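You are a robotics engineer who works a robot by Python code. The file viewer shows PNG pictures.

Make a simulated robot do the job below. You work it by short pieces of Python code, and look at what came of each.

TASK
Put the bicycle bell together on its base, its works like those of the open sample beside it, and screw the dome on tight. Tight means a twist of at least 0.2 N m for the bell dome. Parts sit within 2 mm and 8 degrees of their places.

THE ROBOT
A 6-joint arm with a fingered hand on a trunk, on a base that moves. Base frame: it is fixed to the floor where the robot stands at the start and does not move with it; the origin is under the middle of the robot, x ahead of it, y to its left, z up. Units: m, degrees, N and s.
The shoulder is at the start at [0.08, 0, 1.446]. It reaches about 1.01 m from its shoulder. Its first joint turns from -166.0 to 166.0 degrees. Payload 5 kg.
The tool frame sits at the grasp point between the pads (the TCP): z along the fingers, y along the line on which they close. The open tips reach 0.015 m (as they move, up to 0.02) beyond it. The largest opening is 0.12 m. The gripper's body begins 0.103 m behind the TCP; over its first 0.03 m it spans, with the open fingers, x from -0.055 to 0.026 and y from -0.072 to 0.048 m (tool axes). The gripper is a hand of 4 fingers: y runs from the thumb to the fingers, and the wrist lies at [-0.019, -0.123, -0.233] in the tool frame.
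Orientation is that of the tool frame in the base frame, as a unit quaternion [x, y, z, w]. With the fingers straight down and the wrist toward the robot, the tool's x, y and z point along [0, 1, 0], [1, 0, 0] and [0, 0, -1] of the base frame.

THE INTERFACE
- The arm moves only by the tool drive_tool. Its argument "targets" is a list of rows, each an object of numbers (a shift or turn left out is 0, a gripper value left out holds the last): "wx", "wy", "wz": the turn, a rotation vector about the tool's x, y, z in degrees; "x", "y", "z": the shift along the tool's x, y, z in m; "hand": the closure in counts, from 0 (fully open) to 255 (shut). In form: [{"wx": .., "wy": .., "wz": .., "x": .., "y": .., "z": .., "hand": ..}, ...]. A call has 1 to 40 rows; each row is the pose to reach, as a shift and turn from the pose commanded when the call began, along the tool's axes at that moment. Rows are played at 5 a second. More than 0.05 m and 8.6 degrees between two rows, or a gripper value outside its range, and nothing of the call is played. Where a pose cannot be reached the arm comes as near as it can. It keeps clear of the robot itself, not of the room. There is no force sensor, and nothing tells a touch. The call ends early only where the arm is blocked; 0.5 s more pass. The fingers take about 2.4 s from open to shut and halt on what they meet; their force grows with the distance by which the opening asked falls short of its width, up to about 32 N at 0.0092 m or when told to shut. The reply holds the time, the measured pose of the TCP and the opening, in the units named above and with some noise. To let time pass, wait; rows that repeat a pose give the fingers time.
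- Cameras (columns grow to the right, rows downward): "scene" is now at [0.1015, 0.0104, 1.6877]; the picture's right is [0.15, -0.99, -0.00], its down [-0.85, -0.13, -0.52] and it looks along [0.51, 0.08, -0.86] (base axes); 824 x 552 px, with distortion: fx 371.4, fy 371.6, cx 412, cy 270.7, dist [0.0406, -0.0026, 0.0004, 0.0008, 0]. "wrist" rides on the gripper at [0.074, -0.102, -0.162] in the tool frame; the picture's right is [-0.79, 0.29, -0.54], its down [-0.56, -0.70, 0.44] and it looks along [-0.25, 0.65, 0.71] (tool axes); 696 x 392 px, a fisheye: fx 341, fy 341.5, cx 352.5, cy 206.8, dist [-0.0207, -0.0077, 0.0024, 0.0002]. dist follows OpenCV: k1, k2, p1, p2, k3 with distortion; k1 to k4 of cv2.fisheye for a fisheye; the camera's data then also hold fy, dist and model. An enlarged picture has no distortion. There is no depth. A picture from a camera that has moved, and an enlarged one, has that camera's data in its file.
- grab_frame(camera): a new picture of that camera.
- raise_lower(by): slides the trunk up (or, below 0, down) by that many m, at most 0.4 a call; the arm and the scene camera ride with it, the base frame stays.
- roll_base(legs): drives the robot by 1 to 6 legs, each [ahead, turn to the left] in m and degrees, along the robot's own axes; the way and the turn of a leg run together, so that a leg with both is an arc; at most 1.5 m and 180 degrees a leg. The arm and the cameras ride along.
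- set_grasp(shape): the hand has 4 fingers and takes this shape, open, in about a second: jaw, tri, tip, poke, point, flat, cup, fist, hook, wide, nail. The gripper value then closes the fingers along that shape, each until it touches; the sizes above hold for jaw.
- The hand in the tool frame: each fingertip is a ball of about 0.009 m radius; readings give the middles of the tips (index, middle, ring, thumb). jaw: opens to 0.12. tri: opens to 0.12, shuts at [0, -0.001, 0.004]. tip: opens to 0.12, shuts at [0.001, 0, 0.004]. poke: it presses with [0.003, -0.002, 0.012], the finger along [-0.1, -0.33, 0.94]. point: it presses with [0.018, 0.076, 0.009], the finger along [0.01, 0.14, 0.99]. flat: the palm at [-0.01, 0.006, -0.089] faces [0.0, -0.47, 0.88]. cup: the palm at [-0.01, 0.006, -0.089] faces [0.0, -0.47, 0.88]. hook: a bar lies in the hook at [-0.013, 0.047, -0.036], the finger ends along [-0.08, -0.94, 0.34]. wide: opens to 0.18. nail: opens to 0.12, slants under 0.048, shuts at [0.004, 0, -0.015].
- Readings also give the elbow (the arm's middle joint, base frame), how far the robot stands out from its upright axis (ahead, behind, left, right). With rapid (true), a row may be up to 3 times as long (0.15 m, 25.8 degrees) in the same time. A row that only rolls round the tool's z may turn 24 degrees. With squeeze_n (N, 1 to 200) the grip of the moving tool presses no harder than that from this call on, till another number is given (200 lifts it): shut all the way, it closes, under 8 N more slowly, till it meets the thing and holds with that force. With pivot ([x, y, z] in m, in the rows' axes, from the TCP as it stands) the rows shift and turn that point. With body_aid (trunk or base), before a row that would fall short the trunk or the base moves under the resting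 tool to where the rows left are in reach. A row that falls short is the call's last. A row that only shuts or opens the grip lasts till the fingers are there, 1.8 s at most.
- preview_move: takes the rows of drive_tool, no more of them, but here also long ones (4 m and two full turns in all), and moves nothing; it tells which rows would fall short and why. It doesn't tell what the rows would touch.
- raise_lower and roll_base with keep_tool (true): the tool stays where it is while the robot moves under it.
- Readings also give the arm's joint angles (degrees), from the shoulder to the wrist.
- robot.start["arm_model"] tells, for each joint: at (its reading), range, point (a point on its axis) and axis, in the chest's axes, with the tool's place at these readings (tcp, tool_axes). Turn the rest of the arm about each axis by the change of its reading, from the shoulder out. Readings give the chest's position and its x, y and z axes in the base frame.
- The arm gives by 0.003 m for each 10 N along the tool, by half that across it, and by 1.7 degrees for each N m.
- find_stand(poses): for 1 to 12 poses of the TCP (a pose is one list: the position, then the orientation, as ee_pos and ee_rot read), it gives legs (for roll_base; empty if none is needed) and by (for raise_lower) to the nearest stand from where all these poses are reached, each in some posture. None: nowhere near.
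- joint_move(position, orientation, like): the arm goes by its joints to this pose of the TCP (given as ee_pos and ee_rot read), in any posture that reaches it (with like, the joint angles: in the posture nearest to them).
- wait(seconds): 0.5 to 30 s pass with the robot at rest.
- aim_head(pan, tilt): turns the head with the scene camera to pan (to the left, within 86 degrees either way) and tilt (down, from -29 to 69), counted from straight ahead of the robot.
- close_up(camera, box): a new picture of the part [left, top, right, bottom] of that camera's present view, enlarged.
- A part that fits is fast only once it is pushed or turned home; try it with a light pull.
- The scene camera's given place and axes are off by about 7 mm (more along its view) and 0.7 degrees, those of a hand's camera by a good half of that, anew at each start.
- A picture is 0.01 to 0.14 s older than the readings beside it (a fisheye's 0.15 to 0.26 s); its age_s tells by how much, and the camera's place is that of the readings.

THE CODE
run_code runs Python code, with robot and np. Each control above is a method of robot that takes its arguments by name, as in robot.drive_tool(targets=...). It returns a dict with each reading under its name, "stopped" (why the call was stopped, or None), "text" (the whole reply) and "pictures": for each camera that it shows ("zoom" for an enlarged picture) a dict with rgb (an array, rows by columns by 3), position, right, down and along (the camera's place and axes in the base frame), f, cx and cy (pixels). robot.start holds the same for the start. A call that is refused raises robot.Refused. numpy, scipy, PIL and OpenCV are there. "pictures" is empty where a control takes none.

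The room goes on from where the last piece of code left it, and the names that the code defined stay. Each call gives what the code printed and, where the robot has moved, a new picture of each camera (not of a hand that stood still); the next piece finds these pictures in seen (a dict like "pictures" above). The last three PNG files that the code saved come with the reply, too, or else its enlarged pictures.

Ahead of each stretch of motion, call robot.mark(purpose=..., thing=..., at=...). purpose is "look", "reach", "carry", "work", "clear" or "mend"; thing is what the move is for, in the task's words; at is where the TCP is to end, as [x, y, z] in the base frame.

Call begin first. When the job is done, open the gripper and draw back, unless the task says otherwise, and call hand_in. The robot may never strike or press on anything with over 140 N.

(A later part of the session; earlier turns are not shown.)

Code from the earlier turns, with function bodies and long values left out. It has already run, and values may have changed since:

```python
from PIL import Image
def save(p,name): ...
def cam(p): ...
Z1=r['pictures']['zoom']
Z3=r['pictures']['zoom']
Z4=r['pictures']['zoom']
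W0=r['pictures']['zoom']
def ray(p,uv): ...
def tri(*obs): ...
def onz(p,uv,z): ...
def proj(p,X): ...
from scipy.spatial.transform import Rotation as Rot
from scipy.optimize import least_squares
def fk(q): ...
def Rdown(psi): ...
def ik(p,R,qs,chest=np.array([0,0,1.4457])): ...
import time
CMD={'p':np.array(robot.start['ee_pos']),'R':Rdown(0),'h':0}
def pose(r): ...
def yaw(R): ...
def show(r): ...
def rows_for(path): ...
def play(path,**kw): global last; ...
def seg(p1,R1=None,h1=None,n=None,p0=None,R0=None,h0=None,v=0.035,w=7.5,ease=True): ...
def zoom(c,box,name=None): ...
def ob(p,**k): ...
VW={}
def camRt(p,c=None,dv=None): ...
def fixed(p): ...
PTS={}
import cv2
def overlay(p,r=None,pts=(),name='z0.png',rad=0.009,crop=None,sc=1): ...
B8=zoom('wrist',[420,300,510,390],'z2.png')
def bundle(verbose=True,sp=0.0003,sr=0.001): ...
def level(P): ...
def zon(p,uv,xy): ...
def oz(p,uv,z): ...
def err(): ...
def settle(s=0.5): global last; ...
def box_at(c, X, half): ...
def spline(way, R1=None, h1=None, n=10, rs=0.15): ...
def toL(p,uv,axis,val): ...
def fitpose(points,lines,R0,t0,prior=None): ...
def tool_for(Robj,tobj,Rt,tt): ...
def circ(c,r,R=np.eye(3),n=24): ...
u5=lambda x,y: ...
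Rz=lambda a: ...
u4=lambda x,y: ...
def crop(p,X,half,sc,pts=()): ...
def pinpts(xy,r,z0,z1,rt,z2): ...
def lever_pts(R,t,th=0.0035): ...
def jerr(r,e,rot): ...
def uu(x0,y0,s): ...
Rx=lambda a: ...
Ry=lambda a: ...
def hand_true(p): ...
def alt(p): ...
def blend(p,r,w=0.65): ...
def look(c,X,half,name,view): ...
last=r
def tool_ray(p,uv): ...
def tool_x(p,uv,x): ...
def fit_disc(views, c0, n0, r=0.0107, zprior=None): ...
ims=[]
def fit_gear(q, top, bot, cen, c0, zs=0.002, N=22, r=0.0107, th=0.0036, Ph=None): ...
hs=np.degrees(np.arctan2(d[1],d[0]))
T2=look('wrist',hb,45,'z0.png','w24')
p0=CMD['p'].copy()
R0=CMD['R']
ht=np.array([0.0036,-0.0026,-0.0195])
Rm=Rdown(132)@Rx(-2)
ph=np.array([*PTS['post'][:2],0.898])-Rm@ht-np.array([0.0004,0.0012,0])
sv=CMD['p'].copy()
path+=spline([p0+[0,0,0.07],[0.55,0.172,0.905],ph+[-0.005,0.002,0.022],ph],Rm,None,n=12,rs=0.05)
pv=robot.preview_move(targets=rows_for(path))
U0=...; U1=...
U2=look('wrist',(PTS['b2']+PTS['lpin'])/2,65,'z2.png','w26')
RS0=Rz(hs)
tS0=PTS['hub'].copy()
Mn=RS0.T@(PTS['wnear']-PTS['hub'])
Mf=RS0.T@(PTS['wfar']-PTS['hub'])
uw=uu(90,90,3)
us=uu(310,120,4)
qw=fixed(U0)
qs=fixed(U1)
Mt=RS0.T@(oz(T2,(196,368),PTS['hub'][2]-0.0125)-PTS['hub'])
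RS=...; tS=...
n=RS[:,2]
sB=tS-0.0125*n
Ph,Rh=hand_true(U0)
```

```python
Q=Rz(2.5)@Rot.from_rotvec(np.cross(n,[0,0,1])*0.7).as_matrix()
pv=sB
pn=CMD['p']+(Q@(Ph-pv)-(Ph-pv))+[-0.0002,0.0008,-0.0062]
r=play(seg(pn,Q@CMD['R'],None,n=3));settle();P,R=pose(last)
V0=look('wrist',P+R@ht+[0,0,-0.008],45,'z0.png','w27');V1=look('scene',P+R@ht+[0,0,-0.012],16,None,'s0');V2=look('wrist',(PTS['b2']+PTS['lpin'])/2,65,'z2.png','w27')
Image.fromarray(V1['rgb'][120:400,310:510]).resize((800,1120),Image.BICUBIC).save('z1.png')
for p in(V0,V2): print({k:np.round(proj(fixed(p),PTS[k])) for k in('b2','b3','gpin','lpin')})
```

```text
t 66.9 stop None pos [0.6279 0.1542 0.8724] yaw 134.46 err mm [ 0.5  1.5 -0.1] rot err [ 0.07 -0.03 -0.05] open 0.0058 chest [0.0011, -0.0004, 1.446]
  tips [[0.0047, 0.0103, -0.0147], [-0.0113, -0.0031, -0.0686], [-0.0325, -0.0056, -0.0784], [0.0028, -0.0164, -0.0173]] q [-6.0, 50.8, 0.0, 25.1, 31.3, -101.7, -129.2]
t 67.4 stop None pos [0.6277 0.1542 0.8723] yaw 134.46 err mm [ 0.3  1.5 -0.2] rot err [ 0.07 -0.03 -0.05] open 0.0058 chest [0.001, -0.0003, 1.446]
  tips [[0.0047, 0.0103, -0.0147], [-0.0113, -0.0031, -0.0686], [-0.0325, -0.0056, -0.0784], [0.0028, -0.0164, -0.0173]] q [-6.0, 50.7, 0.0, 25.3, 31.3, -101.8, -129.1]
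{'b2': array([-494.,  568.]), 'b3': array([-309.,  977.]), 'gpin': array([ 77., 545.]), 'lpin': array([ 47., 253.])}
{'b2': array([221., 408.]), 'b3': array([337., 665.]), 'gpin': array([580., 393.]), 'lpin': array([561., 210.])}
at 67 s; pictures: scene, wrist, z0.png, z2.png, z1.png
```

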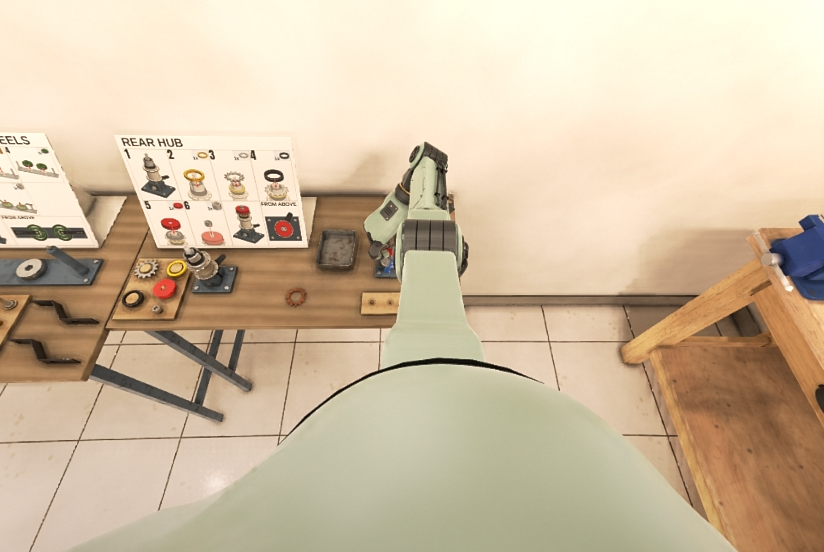

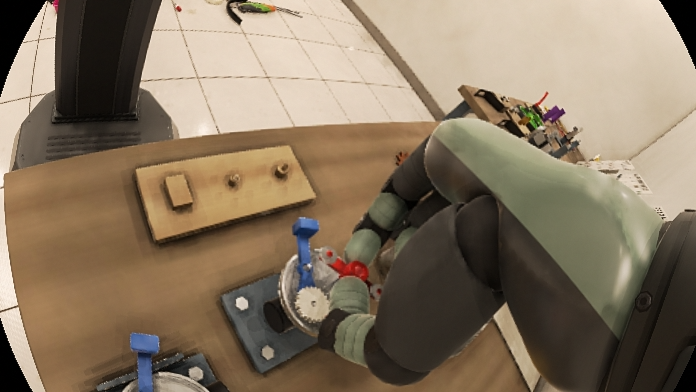

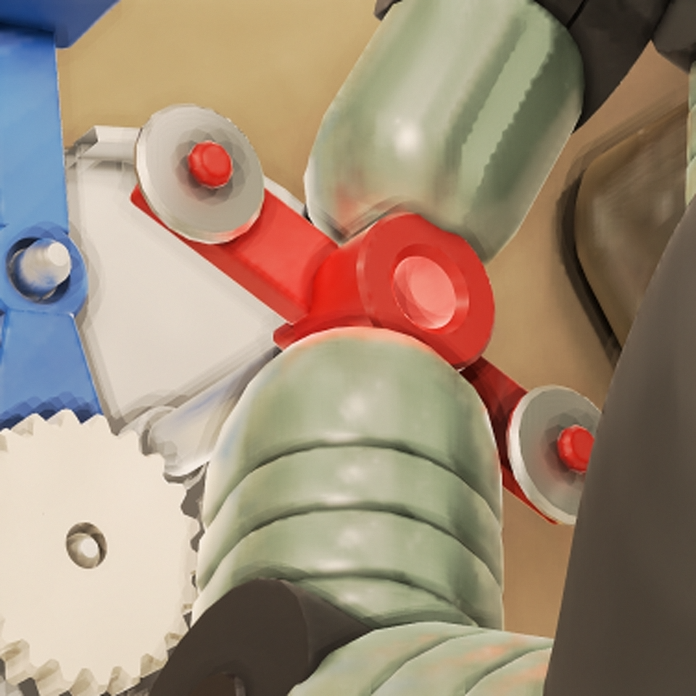

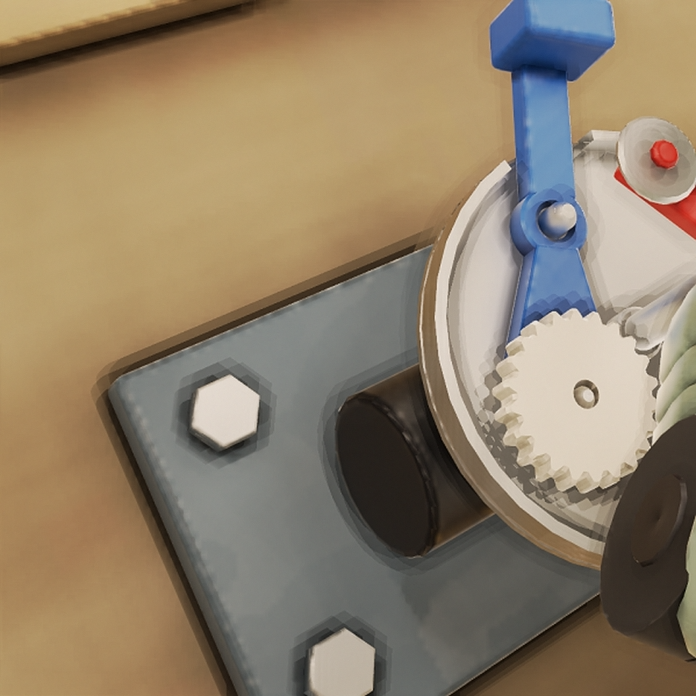

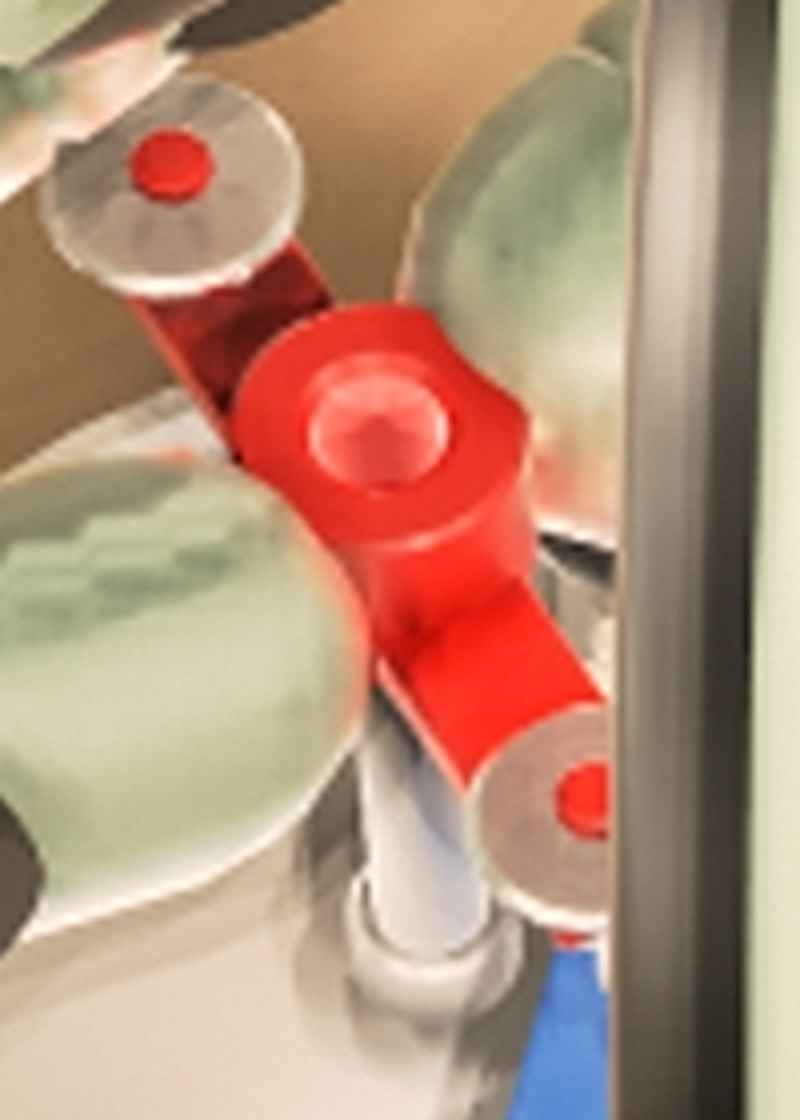

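```python
ob(V0,gpin=(88,546),lpin=(56,256));ob(V2,b2=(226,411),b3=(342,667));bundle(False);print(VW['w27'])
us=uu(310,120,4);qw=fixed(V0);qs=fixed(V1)
RS,tS=fitpose([(qw,np.zeros(3),(431,290),1.5),(qw,Mn,(213,162),1.5),(qw,Mf,(579,447),2),(qw,Mt,(277,338),4),(qs,np.zeros(3),us(378,422),0.8),(qs,Mn,us(598,797),1.5),(qs,Mf,us(171,162),0.8)],[],RS,tS-[0,0,0.006])
n=RS[:,2];print('hub',tS,'euler',Rot.from_matrix(RS).as_euler('ZYX',degrees=True),'tilt %.1f toward %.0f'%(np.degrees(np.arccos(n[2])),np.degrees(np.arctan2(n[1],n[0]))))
sB=tS-0.0125*n;print('bore mouth - post top',(sB-PTS['post'])*1000,'top',(tS-PTS['post'])*1000)
print('post foot px',proj(qs,[*PTS['post'][:2],0.8562]),us(428,912))
Ph,Rh=hand_true(V0)
for dpsi in(0,-2,-4):
    Q=Rz(dpsi);pn=CMD['p']+(Q@(Ph-sB)-(Ph-sB))+[0,0,-0.018]
    print(dpsi,np.round(ik(pn,Q@CMD['R'],last['joint angles'],np.array(last['chest position']))[0],1),robot.preview_move(targets=rows_for([(pn,Q@CMD['R'],None)]))['text'][:200])
print(np.round(ik(CMD['p'],CMD['R'],last['joint angles'],np.array(last['chest position']))[0],1))
```

```text
cost 60.23446902974942 wrist [ 3.8134 -0.429   1.3133] [ 0.5311 -0.1706 -0.2512] sd [0.453  0.4605 0.6557] 
scene [-4.2702 -9.8244 -0.5017] [-0.6758  0.1654 -0.008 ]
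worst [('known', 's0', array([ 0.92, -0.48])), ('gpin', 'w0', array([-0.25, -0.53])), ('post', 'w0', array([ 0.48, -0.33])), ('known', 'w3', array([0.48, 0.39])), ('spad', 's0', array([-0.01, -0.46])), ('lpin', 's0', array([-0.11,  0.38]))]
[('known', 'w3', array([0.48, 0.39])), ('known', 's0', array([ 0.92, -0.48])), ('known', 's0', array([0.08, 0.13]))]
[-0.0002 -0.0003 -0.0002 -0.0004  0.0005  0.0002]
res [-0.8 -0.7  0.9  0.6  1.   0.9 -0.1 -0.9  0.3  1.1  0.4 -0.9  0.1  0.2] sd [0.07 0.09 0.12] [1.3 0.9 0.3]
hub [0.6273 0.1487 0.8926] euler [39.2475  0.0703 -0.9788] tilt 1.0 toward 125
bore mouth - post top [0.0652 0.2405 2.2206] top [-0.058   0.4156 14.7188]
post foot px [417.5441 345.69  ] (416.625, 347.625)
0 [  -6.    55.5    0.    12.    30.6  -94.1 -133.6] would fall short: row 1 (row 1: the arm is stretched; short by 0.006 m and 0.0 degrees; the last pose is in reach with the trunk moved by -0.05 m; with body_aid the robot looks for a place from which 
-2 [  -5.7   55.4    0.    11.8   31.4  -93.6 -132.3] every row is in reach
fingertips at the last pose, as now bent (base frame): [[0.618, 0.157, 0.87], [0.641, 0.156, 0.923], [0.659, 0.169, 0.932], [0.637, 0.139, 0.871]]
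-4 [  -5.4   50.9    0.    21.4   32.3  -97.1 -128.2] every row is in reach
fingertips at the last pose, as now bent (base frame): [[0.618, 0.158, 0.87], [0.641, 0.156, 0.923], [0.659, 0.168, 0.932], [0.637, 0.139, 0.87]]
[  -6.    50.4    0.    25.9   31.3 -102.1 -129. ]
at 67 s; pictures: scene, wrist
```

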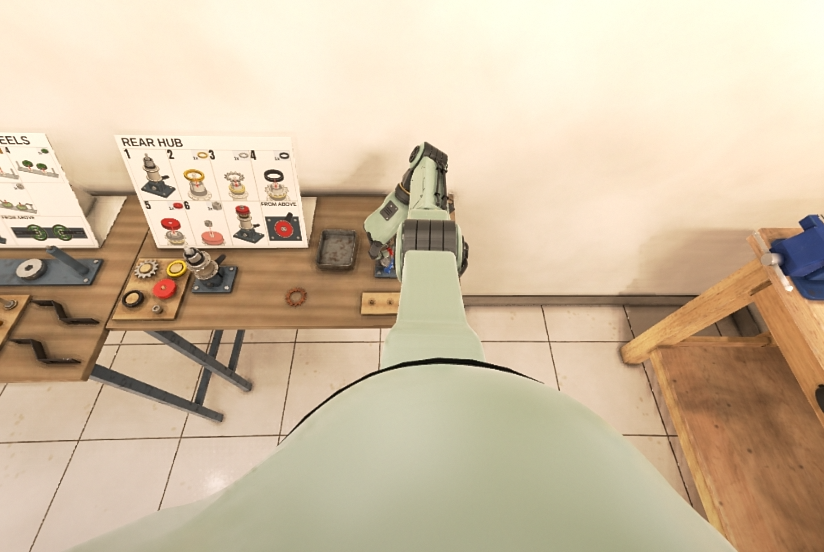

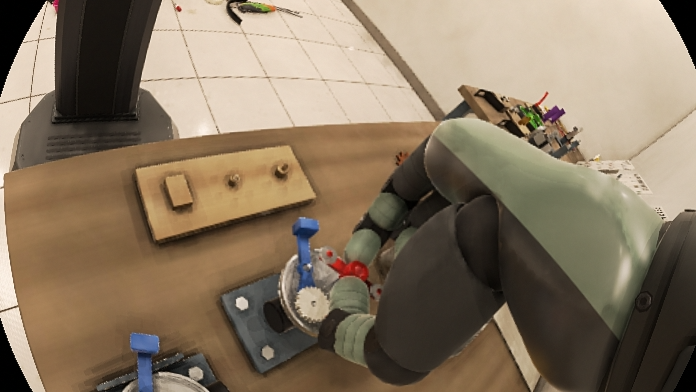

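```python
p0=CMD['p'].copy();R0=CMD['R'];path=[]
for dz in(0.0012,0.003,0.005,0.0075,0.0105,0.0135,0.016,0.0175):
    Q=Rz(-3.3*dz/0.0175)
    path.append((p0+(Q@(Ph-sB)-(Ph-sB))+[0,-0.0002,-dz],Q@R0,None))
print(robot.preview_move(targets=rows_for(path))['text'][:60])
r=play(path);settle();P,R=pose(last)
X0=look('wrist',P+R@ht+[0,0,-0.005],45,'z0.png','w28');X1=look('scene',P+R@ht+[0,0,-0.008],16,'z1.png','s0');X2=look('wrist',(PTS['b2']+PTS['lpin'])/2,65,'z2.png','w28')
for p in(X0,X2): print({k:np.round(proj(fixed(p),PTS[k])) for k in('b2','b3','gpin','lpin','post')})
```

```text
every row is in reach
fingertips at the last pose, as now be
t 69.7 stop None pos [0.6282 0.1541 0.8542] yaw 131.37 err mm [ 0.5  1.6 -0.8] rot err [0.12 0.08 0.17] open 0.0058 chest [0.0003, 0.0011, 1.445]
  tips [[0.0047, 0.0103, -0.0147], [-0.0113, -0.0031, -0.0686], [-0.0325, -0.0056, -0.0784], [0.0028, -0.0164, -0.0173]] q [-5.6, 53.3, 0.0, 16.8, 31.9, -95.6, -130.0]
t 70.2 stop None pos [0.6283 0.154  0.8543] yaw 131.37 err mm [ 0.6  1.5 -0.7] rot err [0.12 0.08 0.17] open 0.0058 chest [0.0003, 0.0011, 1.4449]
  tips [[0.0049, 0.0103, -0.0133], [-0.0113, -0.0031, -0.0686], [-0.0325, -0.0056, -0.0784], [0.0043, -0.0164, -0.0174]] q [-5.6, 53.3, 0.0, 16.9, 31.9, -95.7, -130.0]
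{'b2': array([-454.,  547.]), 'b3': array([-232.,  968.]), 'gpin': array([176., 493.]), 'lpin': array([120., 187.]), 'post': array([415., 283.])}
{'b2': array([203., 428.]), 'b3': array([346., 699.]), 'gpin': array([609., 393.]), 'lpin': array([573., 196.]), 'post': array([763., 258.])}
at 70 s; pictures: scene, wrist, z0.png, z1.png, z2.png
```

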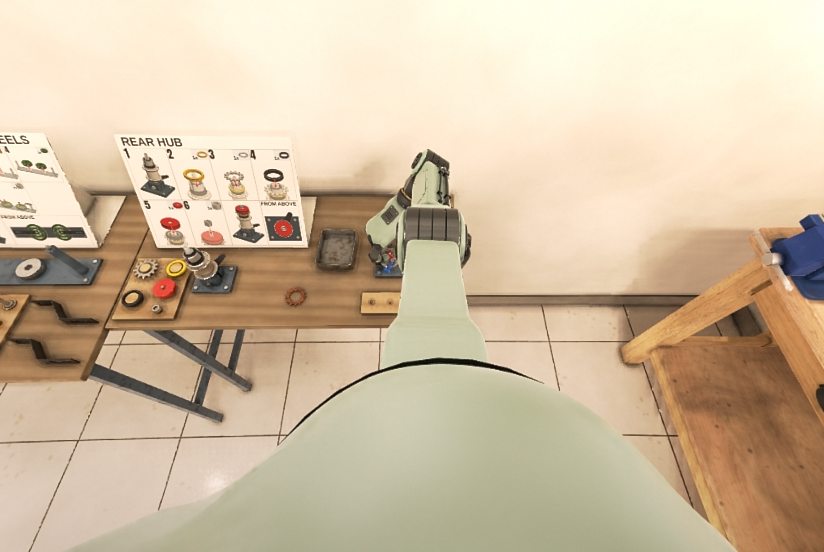

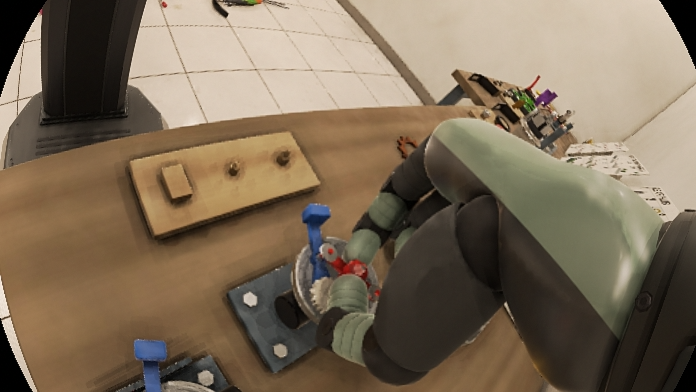

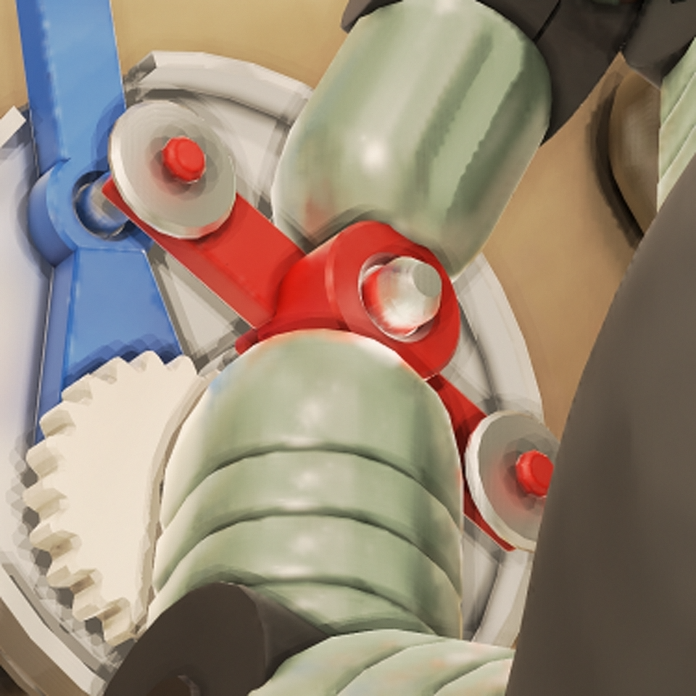

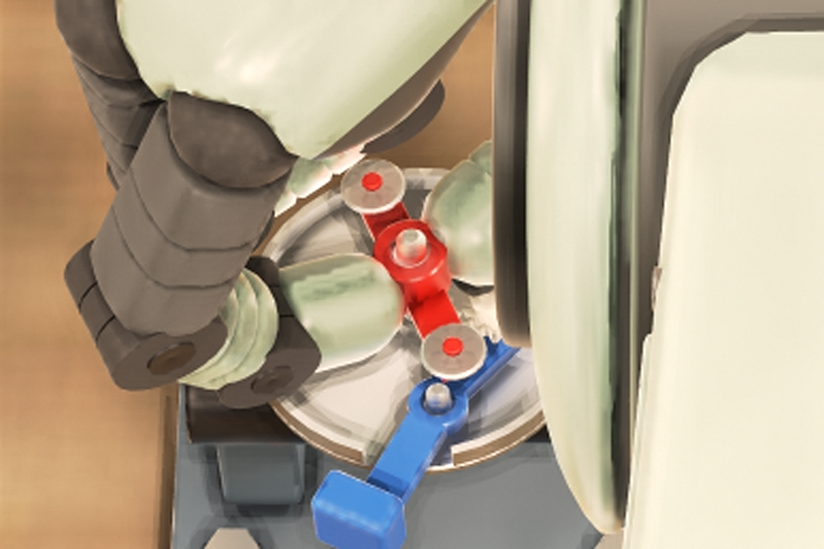

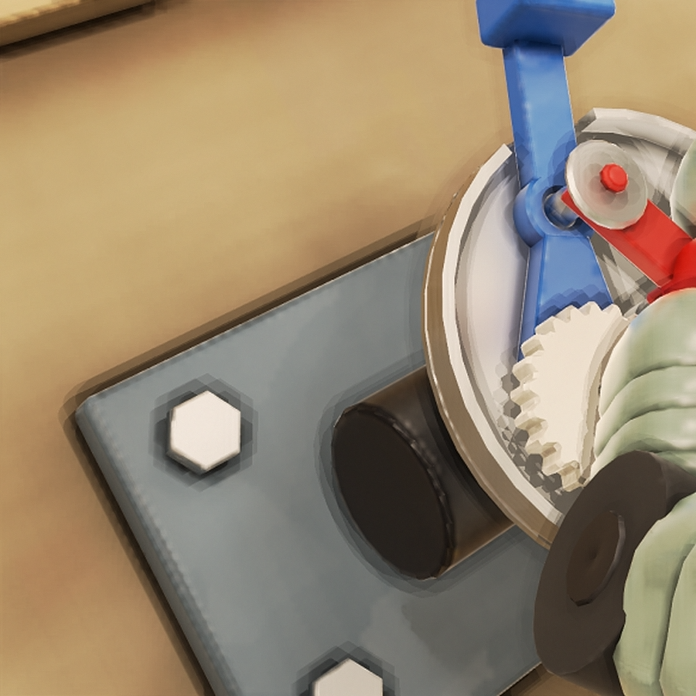

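```python
robot.mark(purpose='clear',thing='striker',at=[0.635,0.145,0.895])
p0=CMD['p'].copy();R0=CMD['R']
path=[(p0,R0,204)];CMD['h']=204
path+=spline([p0+[0,0,0.03],[0.636,0.146,0.897]],Rdown(112),196,n=6,rs=0.35)
r=play(path);settle()
Y0=look('wrist',PTS['post']-[0,0,0.015],55,'z0.png','w29');Y1=look('scene',PTS['post']-[0.005,0,0.015],16,'z1.png','s0')
for p in(Y0,Y1): print({k:np.round(proj(fixed(p),PTS[k])) for k in('b2','b3','gpin','lpin','post')})
```

```text
t 72.9 stop None pos [0.6357 0.1469 0.8981] yaw 112.15 err mm [-0.3  0.9  1.1] rot err [ 0.13 -0.09  0.15] open 0.0279 chest [0.0001, 0.0009, 1.4449]
  tips [[0.0055, 0.0227, -0.0149], [-0.0108, -0.0041, -0.0563], [-0.0337, -0.0091, -0.0662], [0.0032, -0.0243, -0.0166]] q [-3.7, 37.7, 0.0, 56.1, 36.2, -104.0, -102.6]
t 73.5 stop None pos [0.6354 0.1472 0.898 ] yaw 112.26 err mm [-0.6  1.2  1. ] rot err [ 0.25 -0.07  0.26] open 0.0279 chest [0.0001, 0.001, 1.4449]
  tips [[0.0055, 0.0227, -0.0149], [-0.0108, -0.0041, -0.0563], [-0.0337, -0.0091, -0.0662], [0.0032, -0.0243, -0.0166]] q [-3.7, 37.7, 0.0, 56.0, 36.2, -104.1, -102.7]
{'b2': array([-114.,  534.]), 'b3': array([108., 744.]), 'gpin': array([296., 444.]), 'lpin': array([210., 246.]), 'post': array([418., 285.])}
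{'b2': array([624., 517.]), 'b3': array([626., 332.]), 'gpin': array([503., 246.]), 'lpin': array([437., 360.]), 'post': array([411., 207.])}
at 73 s; pictures: scene, wrist, z0.png, z1.png
```

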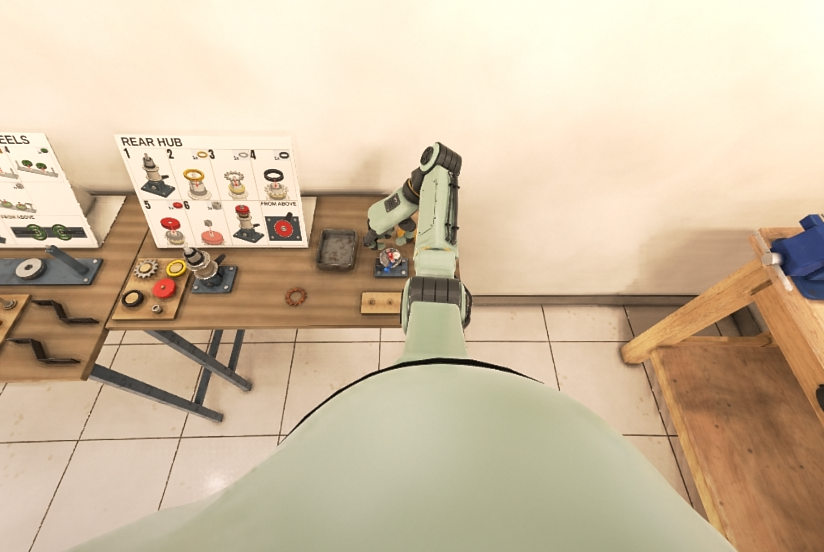

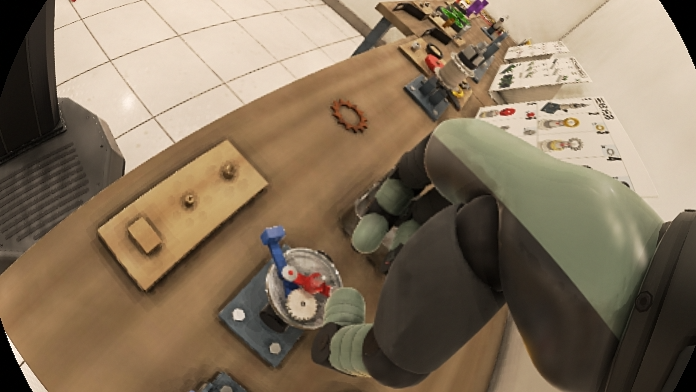

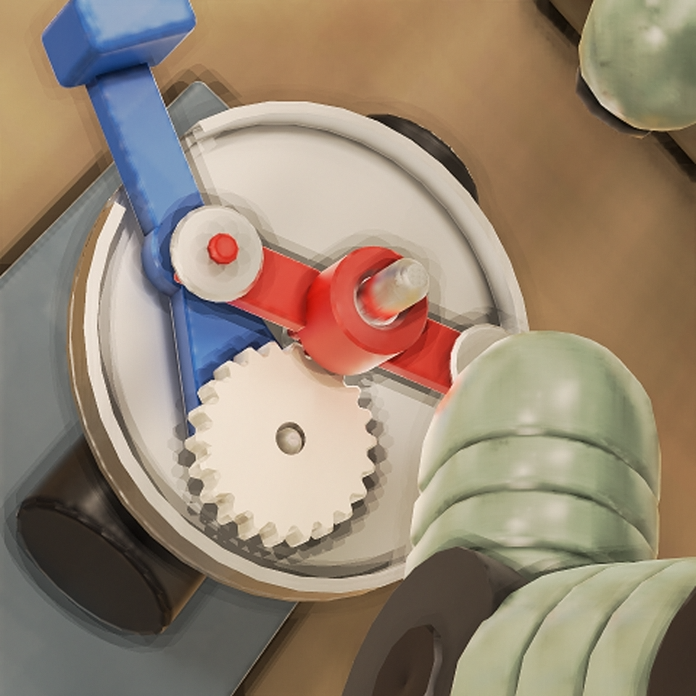

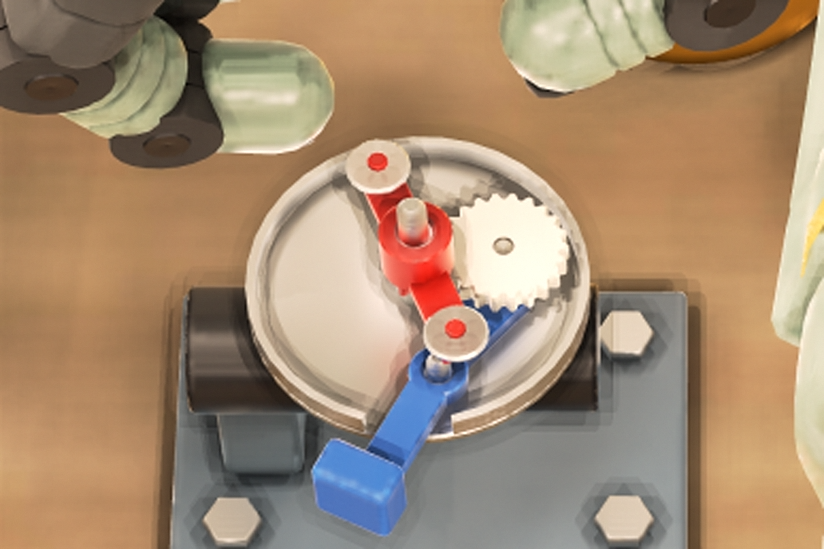

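```python
ob(Y0,post=(411,272),gpin=(290,440),n2=(223,247),hub2=(381,291));ob(Y1,b1=(232,520),b2=(624,518),b3=(627,333),post=(411,207),gpin=(503,245),n2=(455,327),hub2=(414,229))
bundle(False)
f2=oz(Y1,(377,160),PTS['n2'][2]);d=f2-PTS['n2']
print('near',PTS['n2'],'hub',PTS['hub2'],'post',PTS['post'],'heading',np.degrees(np.arctan2(d[1],d[0])),np.linalg.norm(d))
d=PTS['sw1']-PTS['sw2'];print('sample heading',np.degrees(np.arctan2(d[1],d[0])),'washer below post',PTS['spost'][2]-PTS['sw1'][2],'mine',PTS['post'][2]-PTS['n2'][2])
for a,b in(('b1','b2'),('b3','b2'),('sb3','sb2')):
    d=PTS[a]-PTS[b];print(np.degrees(np.arctan2(d[1],d[0])))
print('sample hub z',zon(Z3,(415,166),PTS['spost']),'mine',zon(Y1,(414,229),PTS['post']),'sample washers vs plate',PTS['sw1'][2]-PTS['sb2'][2],PTS['n2'][2]-PTS['b2'][2])
print('sample plate heading',np.degrees(np.arctan2(*(oz(Z3,(233,417),PTS['sb2'][2])-PTS['sb2'])[[1,0]])))
```

```text
cost 67.33116302151836 wrist [ 3.7467 -0.2742  1.2018] [ 0.556  -0.1419 -0.2574] sd [0.453  0.4514 0.6526] 
scene [-3.986  -8.2203 -0.0142] [-0.5846  0.152  -0.0023]
worst [('known', 's0', array([ 0.86, -0.57])), ('post', 'w3', array([ 0.02, -0.59])), ('gpin', 'w0', array([-0.1 , -0.52])), ('known', 'w3', array([0.5 , 0.36])), ('post', 'w0', array([ 0.12, -0.49])), ('spad', 's0', array([-0.01, -0.49]))]
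[('known', 'w3', array([0.5 , 0.36])), ('known', 's0', array([ 0.86, -0.57])), ('known', 's0', array([0.03, 0.12]))]
near [0.6119 0.1386 0.8671] hub [0.6267 0.1478 0.8722] post [0.627  0.1481 0.8784] heading 31.293190219735 0.03606130209680671
sample heading 38.61987261470218 washer below post 0.011873031378977883 mine 0.011265690350606317
98.72634951546401
8.450306201026033
7.638875379499165
sample hub z (np.float64(0.8706), array([-0.3, -0. ])) mine (np.float64(0.8718), array([-0.9,  0.1])) sample washers vs plate 0.05734906923259997 0.058127769646241556
sample plate heading 98.8714956818486
at 73 s; pictures: none, as the robot has not moved
```

```python
robot.mark(purpose='mend',thing='striker',at=[0.642,0.171,0.8535])
Ph,Rh=hand_true(Y0);th=np.array(last['fingertips'][3])
fw=np.array([*(2*PTS['post'][:2]-PTS['n2'][:2]),0.866]);dn=np.array([np.cos(np.radians(123)),np.sin(np.radians(123)),0])
b0=fw-dn*0.0165;b0[2]=0.8705
pn=CMD['p']+b0-(Ph+Rh@th)
r=play(spline([pn+[0,0,0.03],pn+[0,0,0.012],pn],None,None,n=6));settle()
Y2=look('wrist',fw,55,'z0.png','w30');Y3=look('scene',PTS['post']+[0.005,0,-0.01],16,'z1.png','s0')
print(fw,f2)
for p in(Y2,Y3): print({k:np.round(proj(fixed(p),PTS[k])) for k in('gpin','n2','post')},proj(fixed(p),f2))
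```

```text
t 75.1 stop None pos [0.6455 0.1678 0.8537] yaw 112.26 err mm [0.4 1.4 0.4] rot err [0.23 0.04 0.26] open 0.0279 chest [0.0002, 0.0012, 1.4449]
  tips [[0.0055, 0.0227, -0.0149], [-0.0108, -0.0041, -0.0563], [-0.0337, -0.0091, -0.0662], [0.0032, -0.0243, -0.0166]] q [-5.5, 41.7, 0.0, 41.4, 35.5, -94.3, -107.6]
t 75.6 stop None pos [0.6456 0.1677 0.8535] yaw 112.26 err mm [0.5 1.3 0.2] rot err [ 0.25 -0.07  0.26] open 0.0279 chest [0.0002, 0.0012, 1.4449]
  tips [[0.0055, 0.0227, -0.0149], [-0.0108, -0.0041, -0.0563], [-0.0337, -0.0091, -0.0662], [0.0032, -0.0243, -0.0166]] q [-5.5, 41.7, 0.0, 41.3, 35.5, -94.3, -107.6]
[0.6421 0.1577 0.866 ] [0.6427 0.1573 0.8671]
{'gpin': array([ 96., 416.]), 'n2': array([ 10., 167.]), 'post': array([254., 203.])} [361.6574 326.0309]
{'gpin': array([488., 308.]), 'n2': array([440., 390.]), 'post': array([396., 270.])} [361.8194 222.7558]
at 76 s; pictures: scene, wrist, z0.png, z1.png
```

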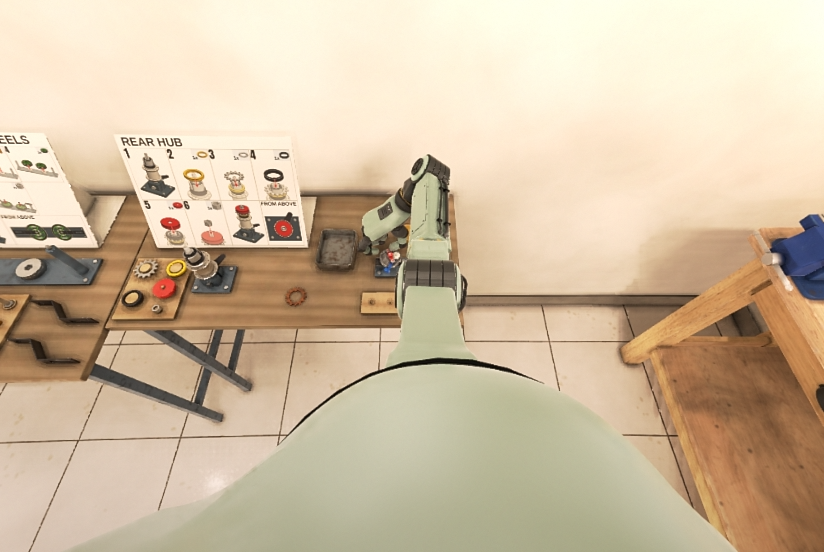

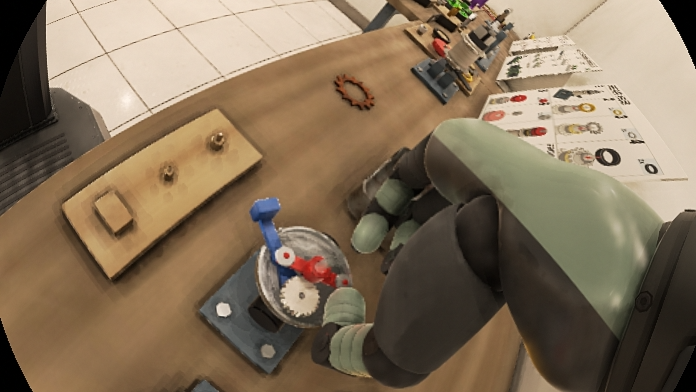

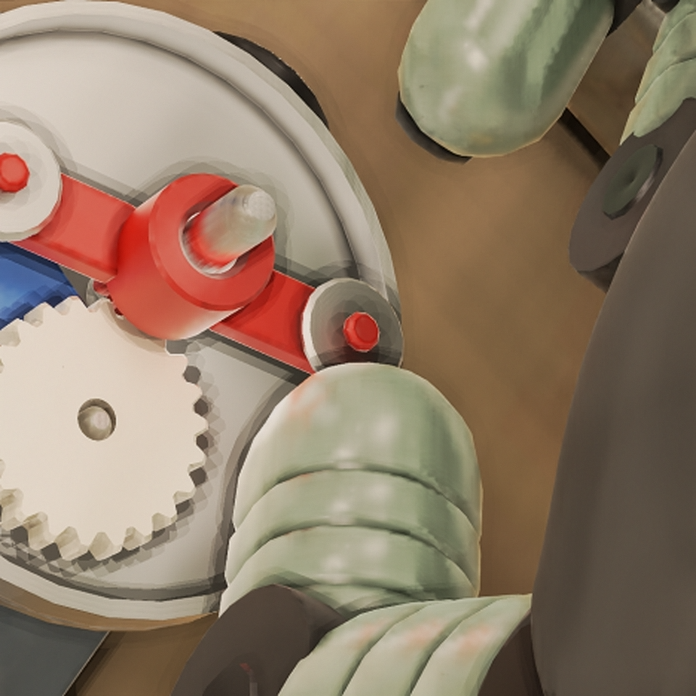

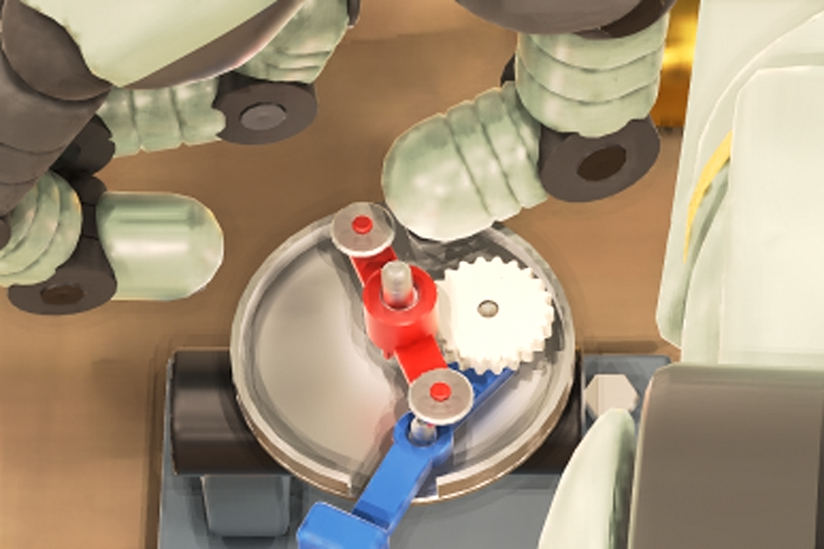

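```python
dn=np.array([np.cos(np.radians(126)),np.sin(np.radians(126)),0]);p0=CMD['p'].copy()
r=play([(p0+dn*s,CMD['R'],None) for s in(0.0018,0.0033,0.0043,0.0048)]);time.sleep(0.4)
Y4=look('scene',PTS['post']+[0.005,0,-0.01],16,'z1.png','s0')
def rivets(p,z=None):
    z=PTS['n2'][2] if z is None else z
    im=p['rgb'].astype(int);m=((im[...,0]>170)&(im[...,1]<95)&(im[...,2]<95)).astype(np.uint8)
    n,lab,st,cen=cv2.connectedComponentsWithStats(m);out=[]
    for i in range(1,n):
        if 120<st[i,4]<450 and 0.7<st[i,2]/st[i,3]<1.5: out.append(cen[i])
    X=[oz(p,c,z) for c in out];return out,X
for p in(Y1,Y3,Y4):
    c,X=rivets(p)
    if len(X)==2: d=X[0]-X[1];print(c,np.degrees(np.arctan2(d[1],d[0])))
    else: print(c)
```

```text
t 76.4 stop None pos [0.6434 0.171  0.8533] yaw 112.37 err mm [ 1.1  0.7 -0. ] rot err [ 0.13 -0.09  0.37] open 0.0279 chest [0.0003, 0.0011, 1.4448]
  tips [[0.0055, 0.0227, -0.0149], [-0.0108, -0.0041, -0.0563], [-0.0337, -0.0091, -0.0662], [0.0032, -0.0243, -0.0166]] q [-5.8, 41.1, 0.0, 42.5, 35.5, -94.5, -107.1]
[array([377.1158, 161.6332]), array([455.3137, 328.797 ])] 31.288797305253013
[array([361.6818, 224.4621]), array([439.6048, 390.8387])] 31.31711280737745
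[array([358.8922, 232.5316]), array([467.0491, 386.4   ])] 40.211987131620084
at 76 s; pictures: scene, wrist, z1.png
```

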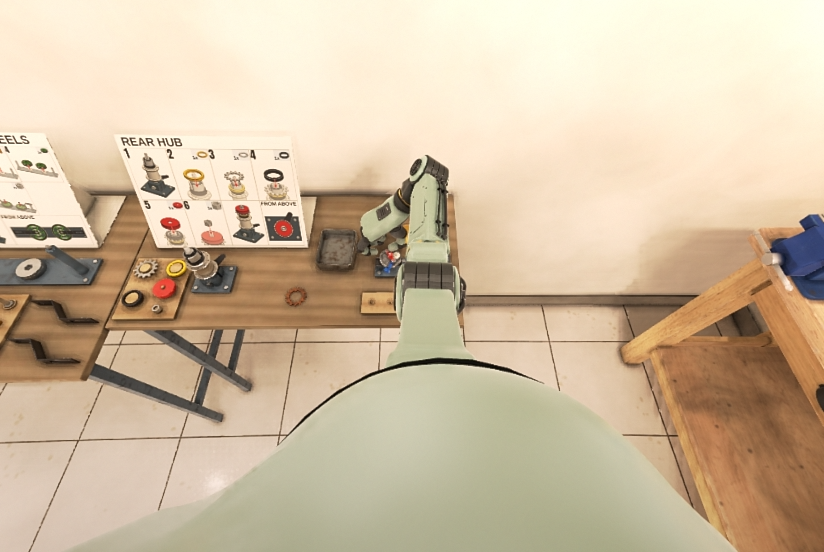

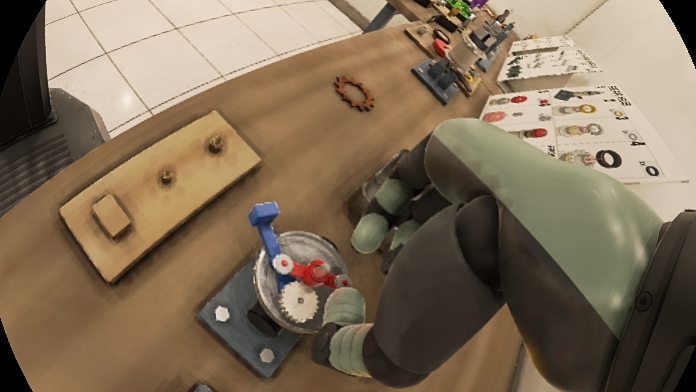

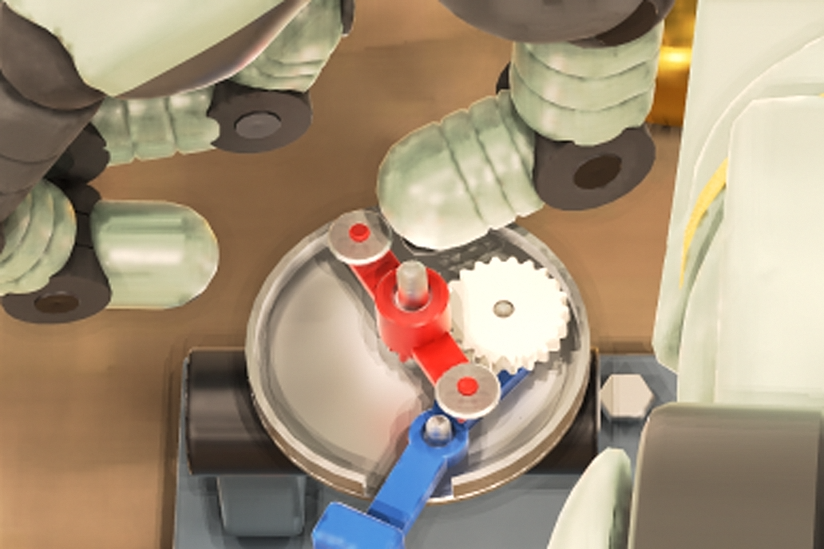

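```python
def dome_pts(x,n=72,m=10):
    cx,cy,z0,Rr,h1,h2=x;a=np.linspace(0,2*np.pi,n,endpoint=False);P=[]
    prof=[(Rr,0)]+[(Rr*np.cos(t),h1+h2*np.sin(t)) for t in np.linspace(0,np.pi/2*0.95,m)]
    return np.array([[cx+r*np.cos(b),cy+r*np.sin(b),z0+z] for r,z in prof for b in a])
def projN(q,X):
    v=X-np.array(q['position']);z=v@np.array(q['along']);return np.c_[q['cx']+q['f']*(v@np.array(q['right']))/z,q['cy']+q['f']*(v@np.array(q['down']))/z]
from scipy.spatial import ConvexHull
def sil_res(q,X,uvs):
    H=ConvexHull(projN(q,X));return (np.array(uvs,float)@H.equations[:,:2].T+H.equations[:,2]).max(1)
S_Z1=[(253,135),(262,90),(290,58),(345,43),(400,58),(430,92),(439,135),(432,175),(400,205),(345,217),(295,205),(263,175)]
S_W0=[(224,215),(232,185),(262,163),(305,157),(360,168),(410,195),(443,232),(455,268),(447,298),(425,314),(345,316),(295,298),(255,270),(232,242)]
S_B8=[(399,690),(401,630),(415,582),(445,552),(490,541),(545,551),(600,585),(650,636),(688,690)]
V=[(fixed(Z1),S_Z1),(fixed(W0),S_W0),(fixed(B8),S_B8)]
def f(x): return np.concatenate([sil_res(q,dome_pts(x),s)/1.5 for q,s in V]+[[(x[2]-0.7995)/0.002]])
s=least_squares(f,[0.72,0.10,0.80,0.029,0.008,0.012],x_scale=0.001);DM=s.x;print(DM,np.round(s.fun,1),np.sqrt(np.diag(np.linalg.inv(s.jac.T@s.jac)))*1000)
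ims=[]
for p in(Z1,W0,B8):
    q=fixed(p);im=p['rgb'].copy();uv=projN(q,dome_pts(DM));H=ConvexHull(uv)
    for v in uv[H.vertices]: cv2.circle(im,tuple(int(round(t*16)) for t in v),16,(0,0,255),-1,cv2.LINE_AA,4)
    ims.append(im)
Image.fromarray(ims[0][20:250,230:470]).resize((720,690),Image.BICUBIC).save('z0.png');Image.fromarray(ims[1][130:350,200:480]).resize((840,660),Image.BICUBIC).save('z1.png');Image.fromarray(ims[2][480:,380:]).resize((948,648),Image.BICUBIC).save('z2.png')
print('table z via plate corner',oz(Z4,(163,497),0.80))
```

```text
Traceback (most recent call last):
  File "code85", line 16, in <module>
    s=least_squares(f,[0.72,0.10,0.80,0.029,0.008,0.012],x_scale=0.001);DM=s.x;print(DM,np.round(s.fun,1),np.sqrt(np.diag(np.linalg.inv(s.jac.T@s.jac)))*1000)
                                                                                                                          ~~~~~~~~~~~~~^^^^^^^^^^^^^^^
numpy.linalg.LinAlgError: Singular matrix
at 76 s; pictures: none, as the robot has not moved
```

```python
print(DM,np.round(s.fun,1))
def f(x): return np.concatenate([sil_res(q,dome_pts(x),s_)/1.5 for q,s_ in V]+[[(x[2]-0.7995)/0.002,(x[4]-0.009)/0.005,(x[5]-0.011)/0.005]])
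s=least_squares(f,[0.72,0.11,0.80,0.029,0.008,0.012],x_scale=0.001);DM=s.x;print(DM,np.round(s.fun,1),np.sqrt(np.diag(np.linalg.inv(s.jac.T@s.jac)))*1000)
ims=[]
for p in(Z1,W0,B8):
    q=fixed(p);im=p['rgb'].copy();uv=projN(q,dome_pts(DM));H=ConvexHull(uv)
    for v in uv[H.vertices]: cv2.circle(im,tuple(int(round(t*16)) for t in v),16,(0,0,255),-1,cv2.LINE_AA,4)
    ims.append(im)
Image.fromarray(ims[0][20:250,230:470]).resize((720,690),Image.BICUBIC).save('z0.png');Image.fromarray(ims[1][130:350,200:480]).resize((840,660),Image.BICUBIC).save('z1.png');Image.fromarray(ims[2][480:,380:]).resize((948,648),Image.BICUBIC).save('z2.png')
```

```text
[ 0.7462  0.12    0.8132  0.0298 -0.0139 -0.0003] [-0.2 -2.2 -0.9 -0.9 -1.2 -2.   0.7  2.   1.1 -0.5 -0.4 -0.6  1.2 -0.2  1.8  2.4  0.9 -1.8 -3.   1.8  1.4  1.2 -1.8 -3.7 -4.6 -0.4 -1.7  0.5  2.6
  2.1  4.4 -3.5 -6.3 -0.3  7.   6.9]
[0.7468 0.1203 0.7996 0.0304 0.0062 0.0203] [-1.9 -0.8  0.7  0.2  0.8 -0.1 -0.2  1.7  1.3 -0.3 -0.6 -1.5  1.5  3.3  3.5  2.3  0.5 -0.8 -1.6 -0.1  0.4  0.9 -1.5 -3.5 -4.6 -1.5 -0.9  0.9  2.5
  0.7  1.7 -1.1 -3.2 -2.7  0.9  0.1 -0.6  1.9] [0.3012 0.1968 0.3346 0.1459 0.7991 1.0464]
at 76 s; pictures: z0.png, z1.png, z2.png
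```

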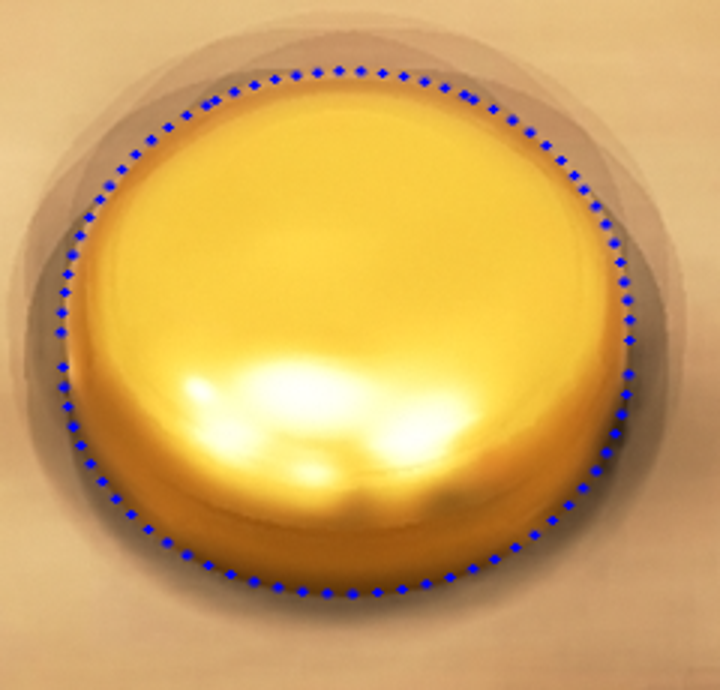

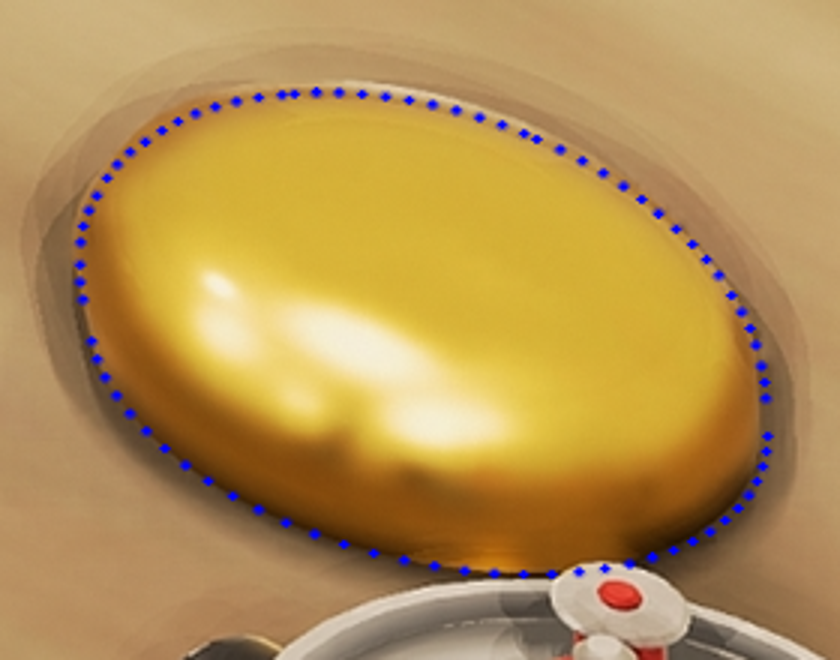

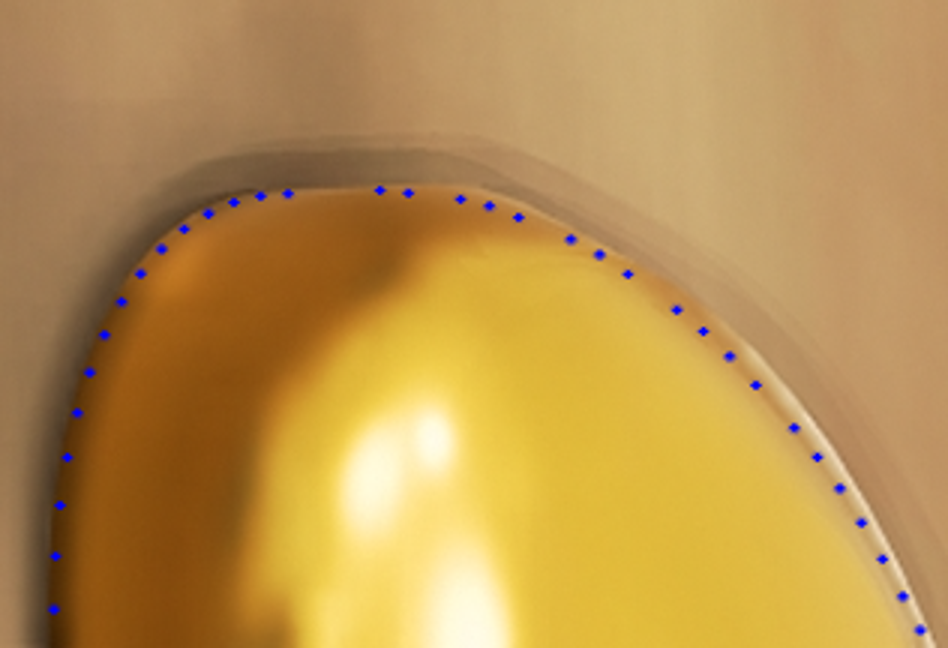

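```python
robot.mark(purpose='reach',thing='bell dome',at=[0.747,0.120,0.815])
p0=CMD['p'].copy();R0=CMD['R'];Rd=Rdown(15)
path=[(p0-dn*0.002+[0,0,0.004],R0,None),(p0-dn*0.003+[0,0,0.018],R0,None)]
sv=CMD['p'].copy();CMD['p']=path[-1][0]
path+=spline([p0+[0,0,0.06],[0.68,0.145,0.92],[0.747,0.119,0.895]],Rd,None,n=13,rs=0.04);CMD['p']=sv
print(robot.preview_move(targets=rows_for(path))['text'][:60])
r=play(path)
r=robot.set_grasp(shape='tri');last=r;CMD['h']=0;show(r)
dc=np.array([DM[0],DM[1],0.812])
A10=look('wrist',dc,75,'z0.png','w31');A11=look('scene',PTS['post']-[0.005,0,0.015],16,'z1.png','s0')
```

```text
every row is in reach
fingertips at the last pose, as now be
t 79.9 stop None pos [0.748  0.1196 0.8951] yaw 14.95 err mm [1.  0.6 0.1] rot err [ 0.18 -0.14 -0.05] open 0.0281 chest [0.0004, 0.001, 1.4449]
  tips [[0.0055, 0.0227, -0.0149], [-0.0108, -0.0041, -0.0563], [-0.0337, -0.0091, -0.0662], [0.0032, -0.0243, -0.0166]] q [-7.1, 26.5, 0.0, 75.1, 5.4, -64.8, -8.5]
t 80.8 stop None pos [0.7479 0.1203 0.8949] yaw 15.02 err mm [ 0.9  1.3 -0.1] rot err [ 0.02 -0.16  0.02] open 0.1131 chest [0.0002, 0.0012, 1.4449]
  tips [[0.0112, 0.065, 0.0045], [-0.0122, 0.0631, 0.0039], [-0.0337, -0.0091, -0.0662], [0.001, -0.0682, 0.0033]] q [-7.2, 26.6, 0.0, 75.0, 5.2, -64.8, -8.6]
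at 81 s; pictures: scene, wrist, z0.png, z1.png
```

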